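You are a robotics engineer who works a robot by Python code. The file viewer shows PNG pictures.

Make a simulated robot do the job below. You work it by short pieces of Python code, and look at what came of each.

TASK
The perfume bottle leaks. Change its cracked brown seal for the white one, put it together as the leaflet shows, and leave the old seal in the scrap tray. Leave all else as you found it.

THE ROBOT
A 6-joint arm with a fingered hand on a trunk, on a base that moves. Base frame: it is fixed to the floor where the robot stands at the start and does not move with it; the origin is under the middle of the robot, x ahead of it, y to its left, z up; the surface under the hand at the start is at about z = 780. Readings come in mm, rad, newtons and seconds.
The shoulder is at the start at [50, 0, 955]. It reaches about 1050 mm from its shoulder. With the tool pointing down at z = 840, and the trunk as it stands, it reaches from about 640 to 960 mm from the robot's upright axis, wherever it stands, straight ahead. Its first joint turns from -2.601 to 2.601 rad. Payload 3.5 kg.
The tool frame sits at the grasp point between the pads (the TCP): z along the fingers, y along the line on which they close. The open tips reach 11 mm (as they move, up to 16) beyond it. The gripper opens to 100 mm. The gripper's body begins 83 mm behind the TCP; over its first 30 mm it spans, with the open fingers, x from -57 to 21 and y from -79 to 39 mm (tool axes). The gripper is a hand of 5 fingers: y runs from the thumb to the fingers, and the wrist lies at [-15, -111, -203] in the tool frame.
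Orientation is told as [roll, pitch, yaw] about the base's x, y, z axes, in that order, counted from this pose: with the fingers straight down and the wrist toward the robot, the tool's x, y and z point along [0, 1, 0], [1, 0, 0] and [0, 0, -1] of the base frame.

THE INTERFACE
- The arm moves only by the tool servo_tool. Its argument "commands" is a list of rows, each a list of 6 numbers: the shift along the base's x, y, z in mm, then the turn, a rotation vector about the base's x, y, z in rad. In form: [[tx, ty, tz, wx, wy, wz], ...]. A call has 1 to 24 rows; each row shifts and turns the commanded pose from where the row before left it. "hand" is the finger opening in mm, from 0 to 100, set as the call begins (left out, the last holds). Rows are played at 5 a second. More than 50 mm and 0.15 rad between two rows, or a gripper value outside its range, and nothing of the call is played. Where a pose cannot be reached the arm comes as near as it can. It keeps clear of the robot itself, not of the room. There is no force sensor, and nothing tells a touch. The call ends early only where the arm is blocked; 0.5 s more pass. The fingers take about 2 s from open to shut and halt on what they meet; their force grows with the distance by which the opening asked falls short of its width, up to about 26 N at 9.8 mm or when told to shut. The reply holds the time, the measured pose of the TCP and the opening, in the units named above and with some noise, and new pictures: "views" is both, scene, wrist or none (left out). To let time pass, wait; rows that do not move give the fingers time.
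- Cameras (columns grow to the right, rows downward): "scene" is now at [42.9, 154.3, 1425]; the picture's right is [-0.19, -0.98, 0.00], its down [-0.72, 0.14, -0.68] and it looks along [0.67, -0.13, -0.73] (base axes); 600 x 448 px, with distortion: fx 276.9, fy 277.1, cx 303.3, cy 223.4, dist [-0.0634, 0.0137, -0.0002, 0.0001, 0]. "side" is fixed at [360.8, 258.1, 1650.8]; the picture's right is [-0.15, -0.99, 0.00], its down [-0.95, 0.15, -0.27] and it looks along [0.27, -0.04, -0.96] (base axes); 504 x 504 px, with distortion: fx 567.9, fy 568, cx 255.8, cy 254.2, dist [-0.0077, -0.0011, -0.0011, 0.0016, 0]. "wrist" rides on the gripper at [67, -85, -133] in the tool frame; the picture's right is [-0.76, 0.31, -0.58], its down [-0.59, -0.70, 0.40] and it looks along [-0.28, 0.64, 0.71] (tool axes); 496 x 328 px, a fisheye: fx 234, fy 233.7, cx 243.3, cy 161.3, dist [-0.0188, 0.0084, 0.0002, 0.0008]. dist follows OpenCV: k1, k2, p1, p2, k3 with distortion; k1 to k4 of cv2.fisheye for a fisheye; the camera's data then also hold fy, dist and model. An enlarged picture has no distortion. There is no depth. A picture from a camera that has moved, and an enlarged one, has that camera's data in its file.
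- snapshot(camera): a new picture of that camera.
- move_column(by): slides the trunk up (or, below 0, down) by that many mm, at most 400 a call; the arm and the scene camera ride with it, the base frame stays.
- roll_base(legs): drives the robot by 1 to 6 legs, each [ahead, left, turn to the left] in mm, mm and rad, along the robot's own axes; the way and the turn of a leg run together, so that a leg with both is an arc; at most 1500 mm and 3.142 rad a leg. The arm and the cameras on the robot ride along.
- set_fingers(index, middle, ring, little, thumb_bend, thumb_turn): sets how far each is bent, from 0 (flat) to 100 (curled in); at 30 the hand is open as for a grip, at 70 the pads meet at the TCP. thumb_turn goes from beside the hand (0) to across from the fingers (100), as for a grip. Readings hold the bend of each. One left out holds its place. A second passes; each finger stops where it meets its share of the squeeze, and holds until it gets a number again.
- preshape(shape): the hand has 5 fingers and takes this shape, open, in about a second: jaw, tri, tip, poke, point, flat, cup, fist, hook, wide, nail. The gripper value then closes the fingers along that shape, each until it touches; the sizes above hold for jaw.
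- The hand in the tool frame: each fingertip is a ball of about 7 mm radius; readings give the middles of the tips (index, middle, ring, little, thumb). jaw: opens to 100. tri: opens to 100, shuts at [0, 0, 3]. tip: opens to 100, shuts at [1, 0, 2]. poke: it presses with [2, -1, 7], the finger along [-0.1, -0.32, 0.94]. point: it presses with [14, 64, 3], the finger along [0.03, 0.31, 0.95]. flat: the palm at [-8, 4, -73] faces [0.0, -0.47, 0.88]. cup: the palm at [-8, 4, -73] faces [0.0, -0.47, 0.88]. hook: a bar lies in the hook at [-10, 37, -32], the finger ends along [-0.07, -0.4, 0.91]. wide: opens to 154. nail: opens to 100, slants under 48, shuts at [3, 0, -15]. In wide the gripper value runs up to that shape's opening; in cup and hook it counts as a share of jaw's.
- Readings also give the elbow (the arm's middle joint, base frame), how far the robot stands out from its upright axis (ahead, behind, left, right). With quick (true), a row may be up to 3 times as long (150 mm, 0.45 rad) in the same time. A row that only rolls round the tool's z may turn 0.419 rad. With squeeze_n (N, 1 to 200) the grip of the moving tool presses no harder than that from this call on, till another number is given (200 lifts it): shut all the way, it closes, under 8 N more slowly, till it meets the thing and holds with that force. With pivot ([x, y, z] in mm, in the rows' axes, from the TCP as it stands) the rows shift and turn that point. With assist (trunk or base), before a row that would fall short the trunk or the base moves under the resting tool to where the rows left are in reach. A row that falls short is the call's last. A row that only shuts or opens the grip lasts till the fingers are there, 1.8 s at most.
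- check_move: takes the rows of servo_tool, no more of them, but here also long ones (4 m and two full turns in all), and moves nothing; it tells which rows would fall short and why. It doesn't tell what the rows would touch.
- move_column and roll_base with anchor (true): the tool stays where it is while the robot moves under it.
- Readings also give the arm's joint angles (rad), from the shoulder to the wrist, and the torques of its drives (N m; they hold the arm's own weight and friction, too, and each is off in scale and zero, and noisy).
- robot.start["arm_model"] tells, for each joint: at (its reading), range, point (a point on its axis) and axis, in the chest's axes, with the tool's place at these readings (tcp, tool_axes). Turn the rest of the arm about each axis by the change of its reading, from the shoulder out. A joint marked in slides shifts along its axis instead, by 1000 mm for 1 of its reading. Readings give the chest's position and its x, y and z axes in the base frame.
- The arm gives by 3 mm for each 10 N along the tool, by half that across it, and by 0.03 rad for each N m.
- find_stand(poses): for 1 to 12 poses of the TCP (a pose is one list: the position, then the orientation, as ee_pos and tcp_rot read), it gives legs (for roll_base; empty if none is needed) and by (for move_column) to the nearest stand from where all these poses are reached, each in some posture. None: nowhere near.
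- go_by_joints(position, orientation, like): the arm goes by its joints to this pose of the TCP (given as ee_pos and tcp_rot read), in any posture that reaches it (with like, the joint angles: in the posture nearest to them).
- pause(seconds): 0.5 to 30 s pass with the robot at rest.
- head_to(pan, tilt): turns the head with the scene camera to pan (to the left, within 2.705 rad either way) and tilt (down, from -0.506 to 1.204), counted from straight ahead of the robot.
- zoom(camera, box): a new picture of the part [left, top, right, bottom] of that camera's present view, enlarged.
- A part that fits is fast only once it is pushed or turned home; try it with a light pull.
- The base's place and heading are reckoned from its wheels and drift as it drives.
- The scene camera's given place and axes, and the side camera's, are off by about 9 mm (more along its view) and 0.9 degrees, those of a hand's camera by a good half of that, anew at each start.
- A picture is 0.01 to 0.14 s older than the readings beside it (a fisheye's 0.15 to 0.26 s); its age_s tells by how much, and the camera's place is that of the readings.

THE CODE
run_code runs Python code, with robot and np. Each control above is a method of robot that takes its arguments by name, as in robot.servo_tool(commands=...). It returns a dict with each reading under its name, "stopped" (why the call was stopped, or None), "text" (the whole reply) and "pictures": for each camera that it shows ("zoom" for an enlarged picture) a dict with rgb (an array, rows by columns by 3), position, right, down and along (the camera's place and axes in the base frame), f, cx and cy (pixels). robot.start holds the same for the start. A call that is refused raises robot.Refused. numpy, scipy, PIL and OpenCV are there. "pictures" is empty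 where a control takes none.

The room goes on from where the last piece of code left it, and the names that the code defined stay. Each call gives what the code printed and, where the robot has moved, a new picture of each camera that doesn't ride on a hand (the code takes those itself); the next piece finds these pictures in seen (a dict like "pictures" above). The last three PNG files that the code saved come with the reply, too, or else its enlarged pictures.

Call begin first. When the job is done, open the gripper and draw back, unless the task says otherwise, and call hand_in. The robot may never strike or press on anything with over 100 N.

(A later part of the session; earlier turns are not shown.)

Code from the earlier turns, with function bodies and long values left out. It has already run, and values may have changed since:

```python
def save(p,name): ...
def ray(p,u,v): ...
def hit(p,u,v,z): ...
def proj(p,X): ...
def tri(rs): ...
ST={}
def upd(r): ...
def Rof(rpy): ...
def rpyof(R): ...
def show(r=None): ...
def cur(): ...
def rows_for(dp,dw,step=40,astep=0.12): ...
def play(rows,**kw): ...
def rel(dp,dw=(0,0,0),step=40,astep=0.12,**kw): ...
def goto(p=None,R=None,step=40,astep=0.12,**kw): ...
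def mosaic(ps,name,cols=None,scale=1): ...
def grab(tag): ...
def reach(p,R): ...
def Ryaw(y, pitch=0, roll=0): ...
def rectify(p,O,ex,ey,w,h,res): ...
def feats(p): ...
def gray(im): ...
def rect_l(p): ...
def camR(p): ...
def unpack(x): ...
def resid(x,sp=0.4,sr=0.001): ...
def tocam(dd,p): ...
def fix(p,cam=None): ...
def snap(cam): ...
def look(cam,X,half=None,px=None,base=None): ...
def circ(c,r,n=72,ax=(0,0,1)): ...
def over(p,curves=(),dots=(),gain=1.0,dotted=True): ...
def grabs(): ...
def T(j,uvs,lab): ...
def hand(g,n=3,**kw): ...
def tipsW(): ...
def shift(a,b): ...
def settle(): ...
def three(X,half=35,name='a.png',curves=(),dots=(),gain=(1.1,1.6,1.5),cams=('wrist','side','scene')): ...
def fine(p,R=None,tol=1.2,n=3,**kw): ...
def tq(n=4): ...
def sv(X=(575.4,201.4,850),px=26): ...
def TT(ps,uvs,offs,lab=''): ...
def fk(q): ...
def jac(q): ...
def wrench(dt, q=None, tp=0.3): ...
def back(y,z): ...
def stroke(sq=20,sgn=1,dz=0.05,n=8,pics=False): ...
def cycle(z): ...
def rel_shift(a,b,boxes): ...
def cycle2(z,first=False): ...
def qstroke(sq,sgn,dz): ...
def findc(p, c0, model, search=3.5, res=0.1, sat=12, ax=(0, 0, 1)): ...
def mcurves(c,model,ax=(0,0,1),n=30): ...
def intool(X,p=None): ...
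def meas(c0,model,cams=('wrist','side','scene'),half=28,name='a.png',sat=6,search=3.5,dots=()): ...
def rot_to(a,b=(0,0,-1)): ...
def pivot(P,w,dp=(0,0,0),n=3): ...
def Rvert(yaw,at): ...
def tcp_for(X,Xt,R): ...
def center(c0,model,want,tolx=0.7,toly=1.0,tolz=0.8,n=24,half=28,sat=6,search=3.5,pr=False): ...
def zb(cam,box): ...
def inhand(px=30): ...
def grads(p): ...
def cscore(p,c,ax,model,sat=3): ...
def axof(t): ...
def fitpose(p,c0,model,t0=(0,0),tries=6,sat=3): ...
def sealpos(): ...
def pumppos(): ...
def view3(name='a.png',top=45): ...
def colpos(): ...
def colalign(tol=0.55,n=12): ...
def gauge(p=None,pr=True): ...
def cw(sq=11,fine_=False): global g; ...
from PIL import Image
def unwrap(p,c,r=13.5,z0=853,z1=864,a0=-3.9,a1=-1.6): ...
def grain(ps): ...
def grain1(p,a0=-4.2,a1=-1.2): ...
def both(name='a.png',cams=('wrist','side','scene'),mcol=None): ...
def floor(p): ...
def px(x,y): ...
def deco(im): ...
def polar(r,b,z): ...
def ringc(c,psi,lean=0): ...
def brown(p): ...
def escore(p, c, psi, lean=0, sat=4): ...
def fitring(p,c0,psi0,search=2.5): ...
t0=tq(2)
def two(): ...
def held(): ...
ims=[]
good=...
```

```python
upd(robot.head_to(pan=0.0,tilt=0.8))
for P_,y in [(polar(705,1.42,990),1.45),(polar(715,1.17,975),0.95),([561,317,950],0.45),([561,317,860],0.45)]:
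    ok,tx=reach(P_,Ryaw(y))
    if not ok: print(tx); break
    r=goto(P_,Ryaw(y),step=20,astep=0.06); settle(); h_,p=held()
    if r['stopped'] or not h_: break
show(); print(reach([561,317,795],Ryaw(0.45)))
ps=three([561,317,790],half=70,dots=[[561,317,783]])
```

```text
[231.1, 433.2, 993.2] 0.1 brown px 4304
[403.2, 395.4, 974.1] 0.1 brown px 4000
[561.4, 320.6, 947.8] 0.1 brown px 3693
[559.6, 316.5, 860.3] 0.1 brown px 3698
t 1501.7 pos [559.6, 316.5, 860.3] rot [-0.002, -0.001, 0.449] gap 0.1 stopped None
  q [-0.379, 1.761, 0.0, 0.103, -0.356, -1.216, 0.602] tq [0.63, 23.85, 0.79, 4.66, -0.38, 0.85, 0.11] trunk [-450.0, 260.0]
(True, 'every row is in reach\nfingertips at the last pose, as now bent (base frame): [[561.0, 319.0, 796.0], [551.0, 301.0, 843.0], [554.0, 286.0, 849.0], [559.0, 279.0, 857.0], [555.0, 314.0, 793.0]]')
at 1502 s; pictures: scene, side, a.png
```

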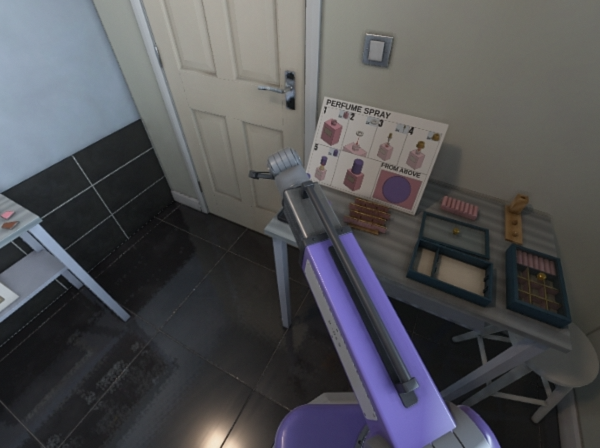

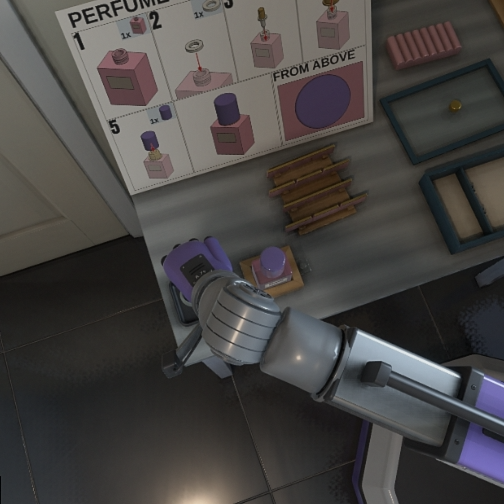

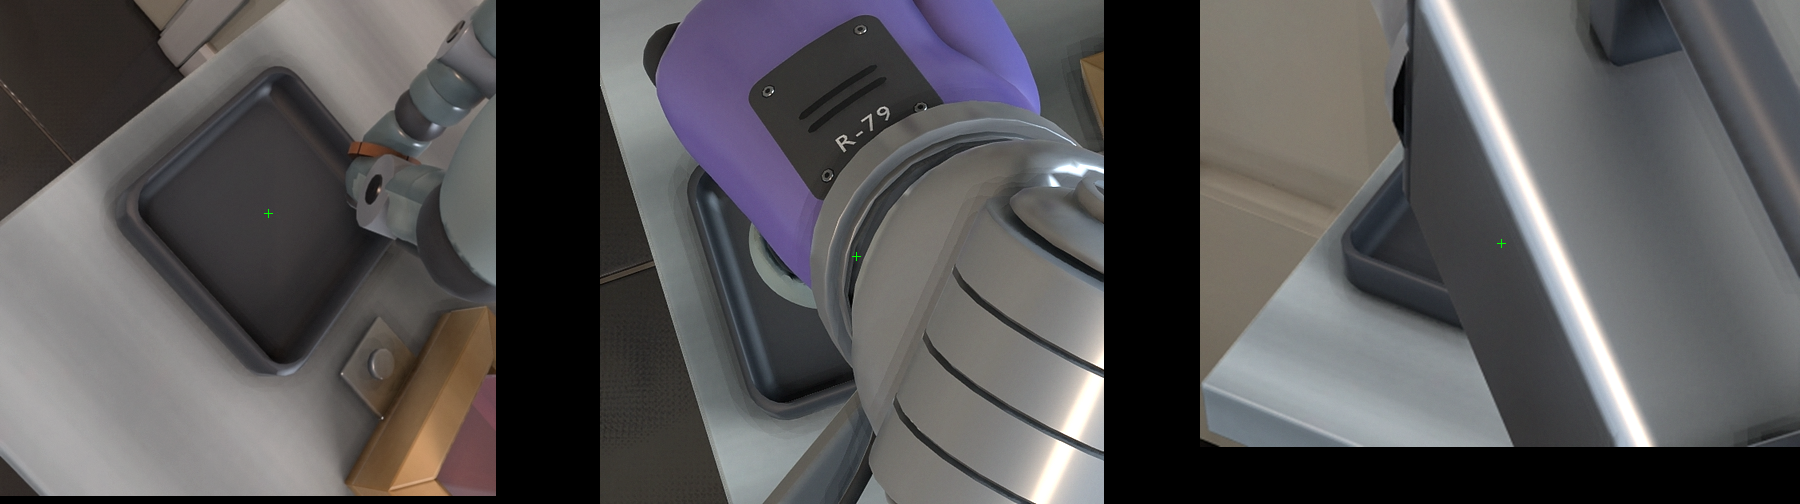

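```python
RT=Ryaw(0.45)
goto([561,317,822],RT,step=10); settle(); goto([561,317,804],RT,step=5); t0=tq(3); print(ST['ee_pos'])
for i in range(7):
    rel([0,0,-1.5],step=2); w=wrench(tq(2)-t0); print(ST['ee_pos'],w[:3])
    if w[2]<-1.0 or ST['ee_pos'][2]<795.5: break
p=look('wrist',[561,317,790],half=45); mosaic([over(p,dots=[[561,317,783]],gain=1.6)],'a.png',scale=1.5)
```

```text
[561.0, 318.4, 804.9]
[560.7, 317.7, 802.7] [-0.229 -0.077  0.05 ]
[560.1, 318.2, 801.6] [-0.222 -0.039  0.056]
[560.0, 317.8, 800.7] [-0.339 -0.297  0.258]
[560.9, 317.0, 797.4] [-0.158 -0.113  0.376]
[559.7, 316.4, 796.8] [-0.343 -0.207 -1.229]
at 1514 s; pictures: scene, side, a.png
```

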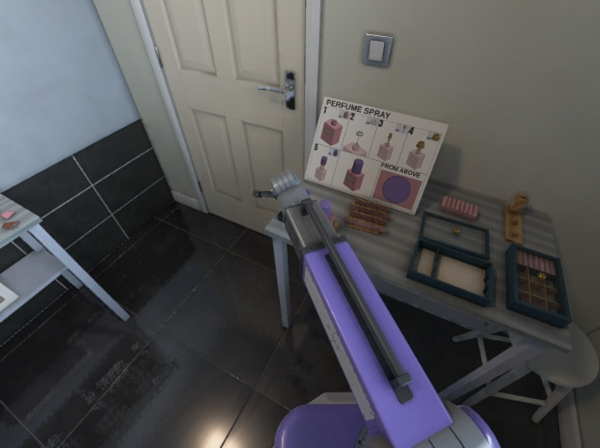

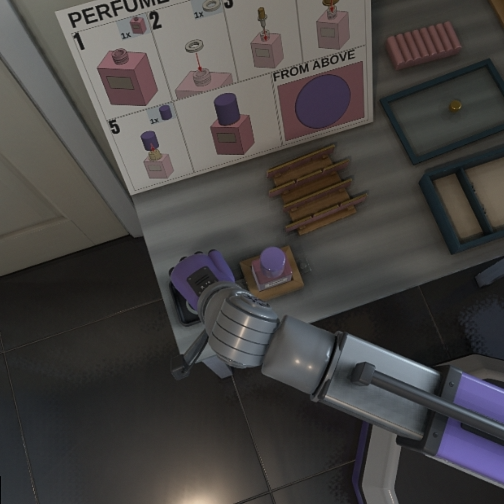

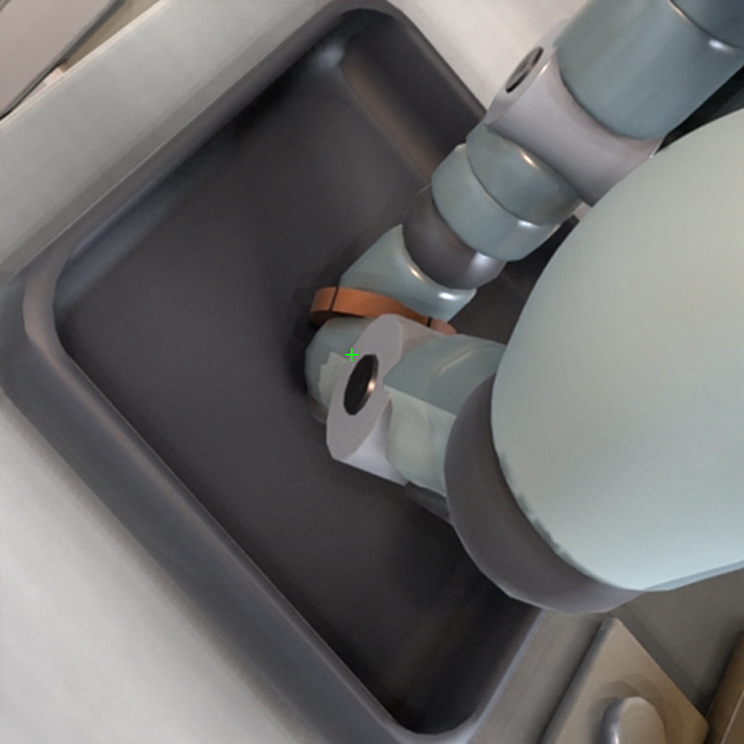

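```python
rel([0,0,2.0]); settle(); ims=[]
for g_ in (6,20):
    hand(g_,6,squeeze_n=2); settle(); p=look('wrist',[561,317,790],half=45); ims.append(over(p,gain=1.6)); print(ST['finger_gap'],ST['ee_pos'],wrench(tq(1)-t0)[:3])
mosaic(ims,'a.png',scale=1.3)
```

```text
6.7 [561.1, 317.4, 799.0] [-0.138 -0.058 -0.047]
18.7 [561.1, 317.4, 799.0] [-0.285 -0.424  0.079]
at 1521 s; pictures: scene, side, a.png
```

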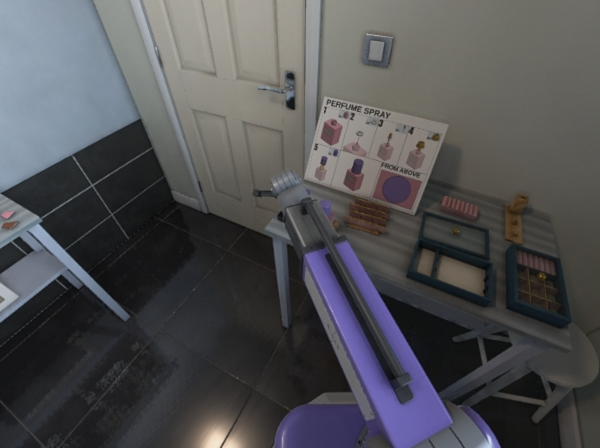

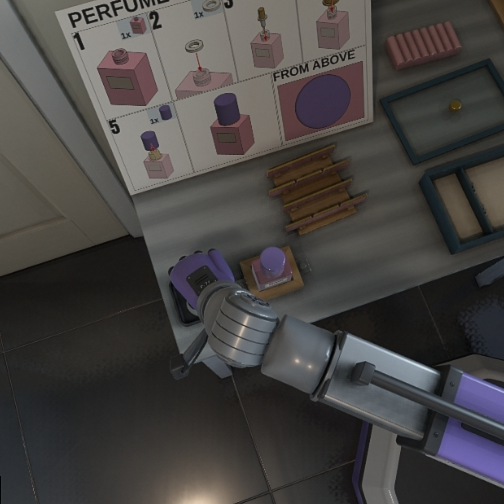

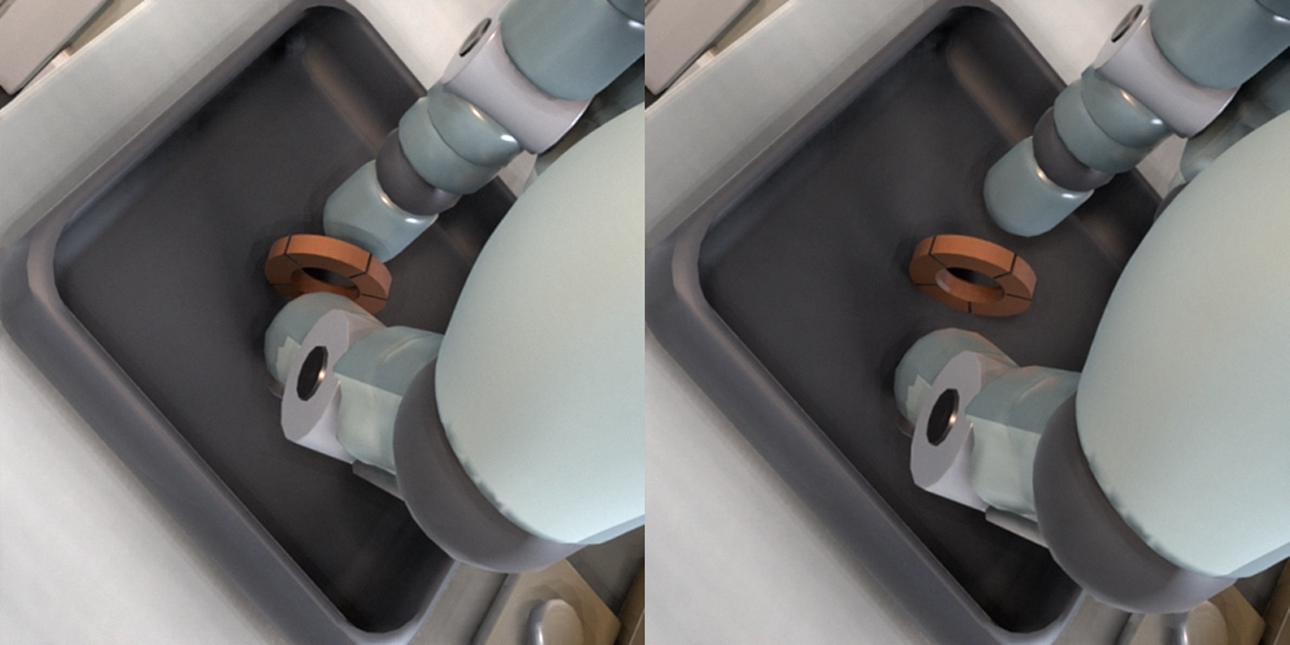

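```python
goto([561,317.4,809.3],RT,step=3); settle(); print(ST['ee_pos']); t0=tq(2); ims=[]
u=np.array([np.cos(0.45),np.sin(0.45),0])
for d in (9,3,3):
    rel(u*d,step=1.5); w=wrench(tq(1)-t0); print(ST['ee_pos'],w[:3]); p=look('wrist',[561,317,790],half=45); ims.append(over(p,gain=1.6))
    if np.linalg.norm(w[:3])>1.5: break
mosaic(ims,'a.png')
```

```text
[559.8, 317.9, 810.4]
[570.1, 322.3, 807.9] [-0.229 -0.159  0.557]
[570.9, 324.0, 808.4] [-0.088 -0.305  0.839]
[575.1, 326.6, 808.6] [-0.119 -0.329  1.203]
at 1528 s; pictures: scene, side, a.png
```

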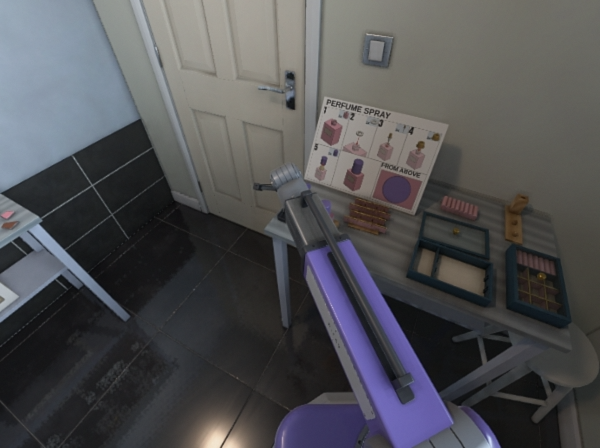

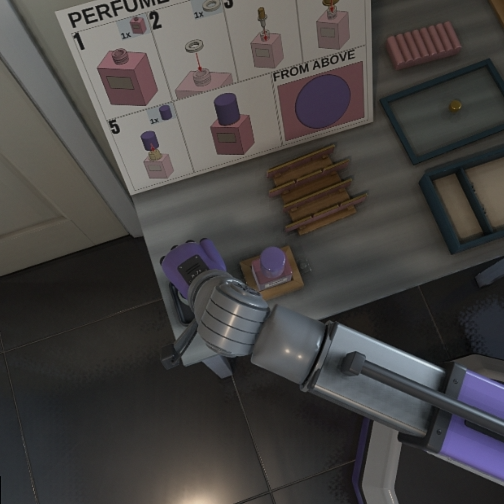

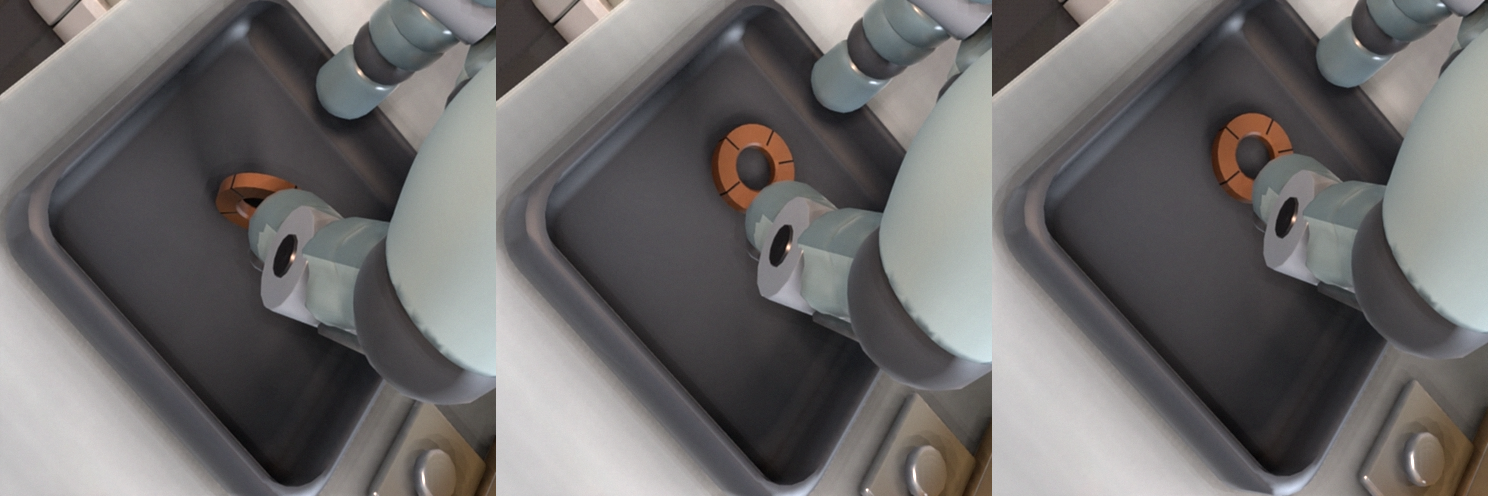

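```python
rel([0,0,30],step=10); goto([565,325,990],RT,step=30)
upd(robot.preshape(shape='jaw')); hand(100,6,squeeze_n=200)
goto(polar(715,1.17,1010),Ryaw(0.95)); goto(polar(700,1.45,1010),Ryaw(1.45)); settle()
upd(robot.head_to(pan=-0.3,tilt=0.8)); upd(robot.pause(seconds=2)); show()
sd=snap('side'); s0=robot.start['pictures']
print(s0.keys())
tiles=[over(sd,gain=1.5)]
if 'side' in s0: tiles=[over(s0['side'],gain=1.5)]+tiles
mosaic(tiles,'a.png',scale=1.6)
mosaic([over(look('side',[568,260,800],half=110),gain=1.6),over(look('scene',[568,260,820],half=90),gain=1.6),over(look('scene',[575,202,850],half=42),gain=1.6)],'b.png')
mosaic([over(look('scene',[790,190,910],half=190),gain=1.4)],'c.png',scale=2)
```

```text
t 1539.8 pos [210.7, 428.5, 1011.0] rot [0.002, -0.005, 1.448] gap 99.6 stopped None
  q [-0.845, 2.011, 0.0, 0.127, -0.021, -1.36, 0.038] tq [0.65, 23.03, 0.79, 11.35, 0.12, 1.1, 0.12] trunk [-450.0, 260.0]
dict_keys(['scene', 'wrist', 'side'])
at 1540 s; pictures: scene, side, a.png, b.png, c.png
```

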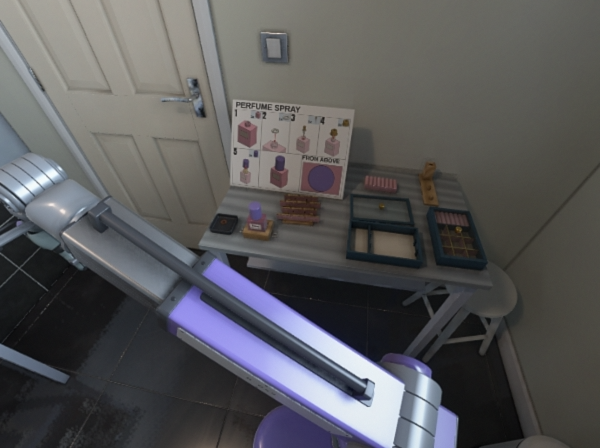

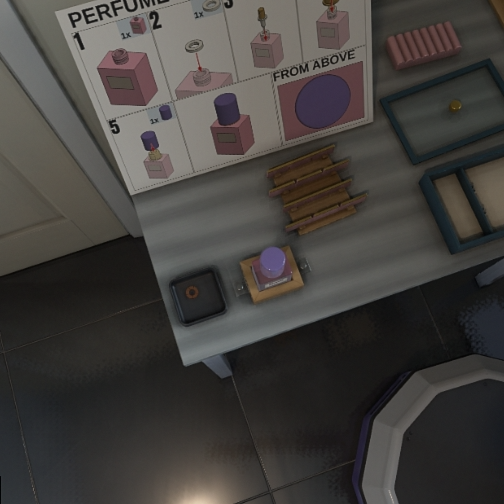

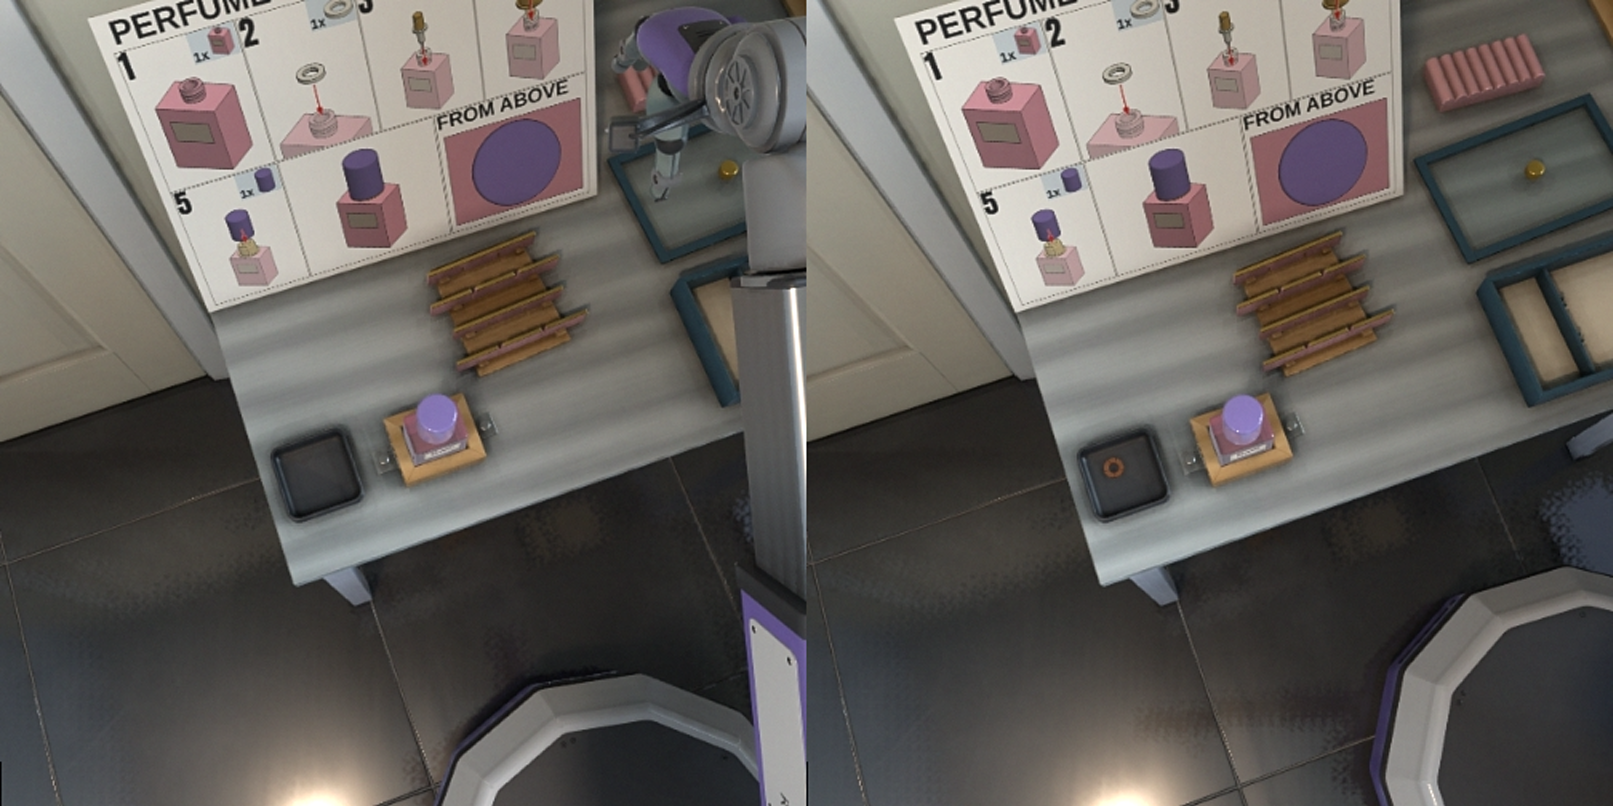

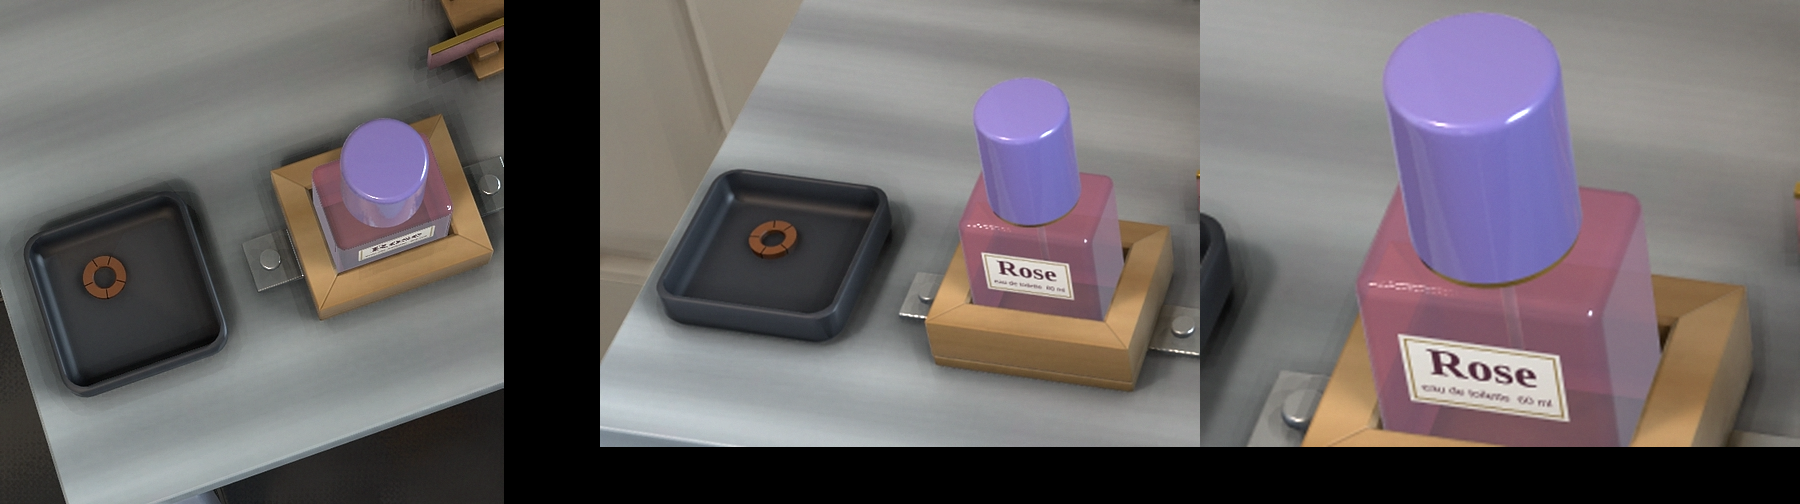

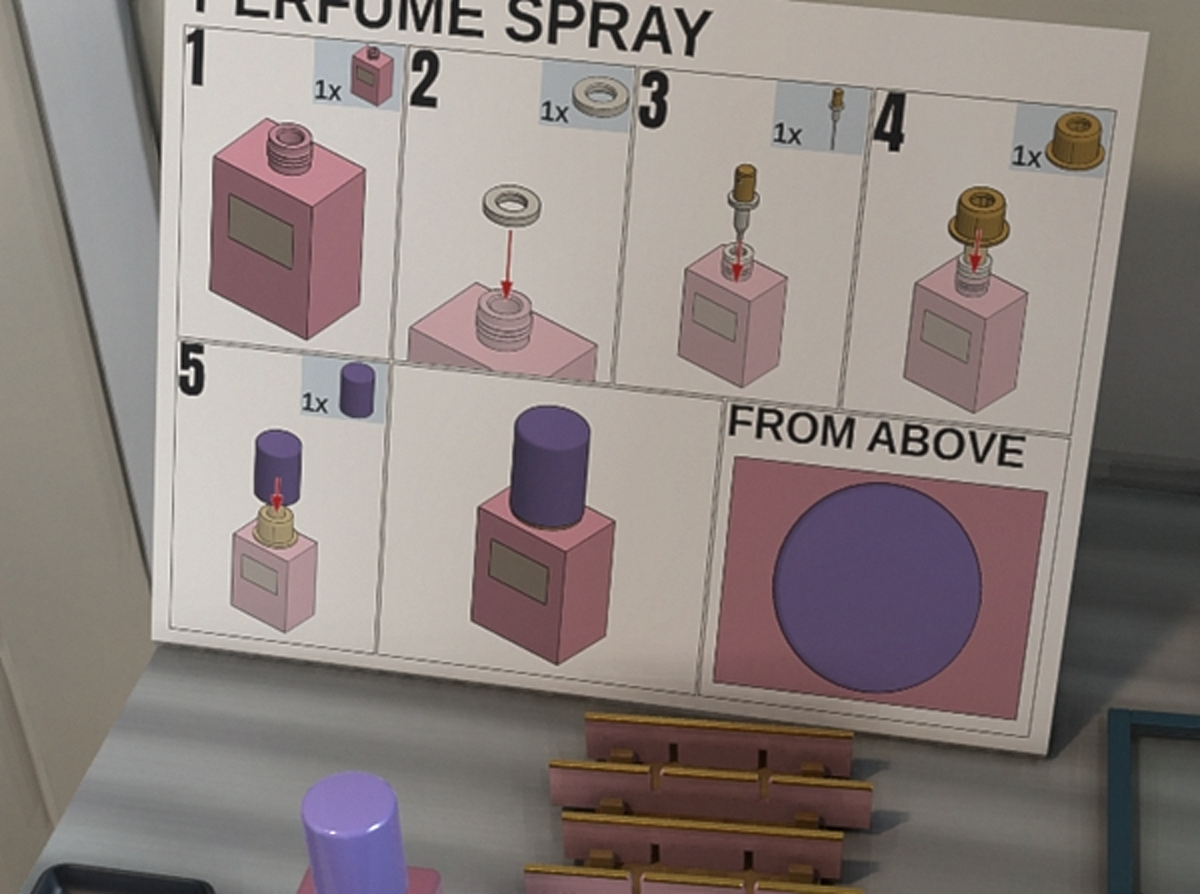

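```python
now=look('scene',[880,-250,790],half=230)
old=robot.start['pictures']['scene']['rgb']
Image.fromarray(np.clip(old*1.4,0,255).astype('u1')).resize((1500,1120),Image.LANCZOS).save('a.png')
mosaic([over(now,gain=1.4)],'b.png',scale=2)
```

```text
at 1540 s; pictures: a.png, b.png
```

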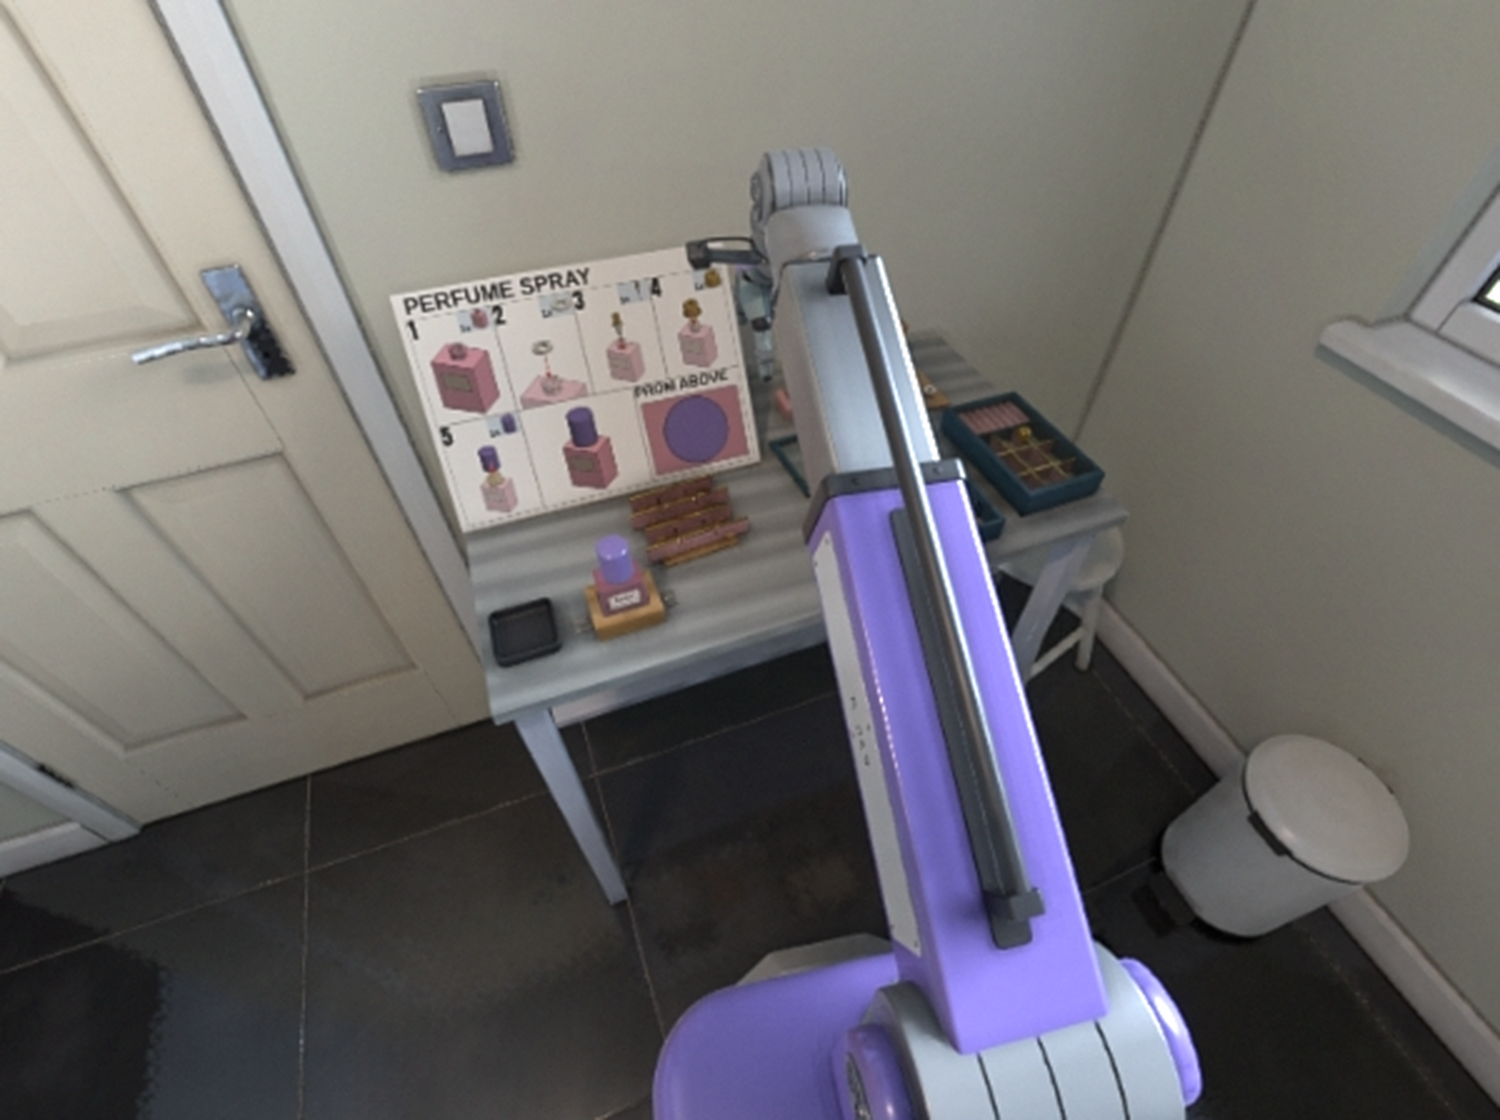

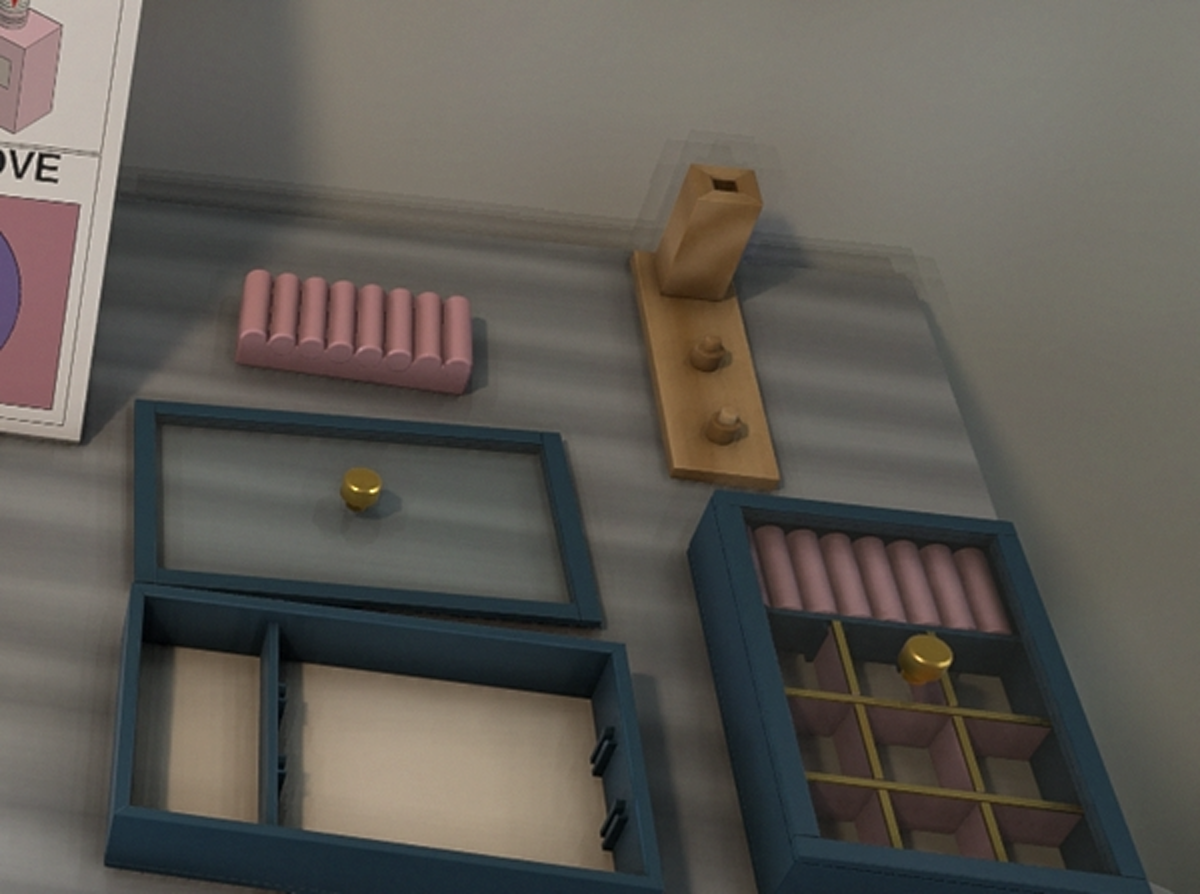

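Request:
hand_in()

```text
Handed in.
```

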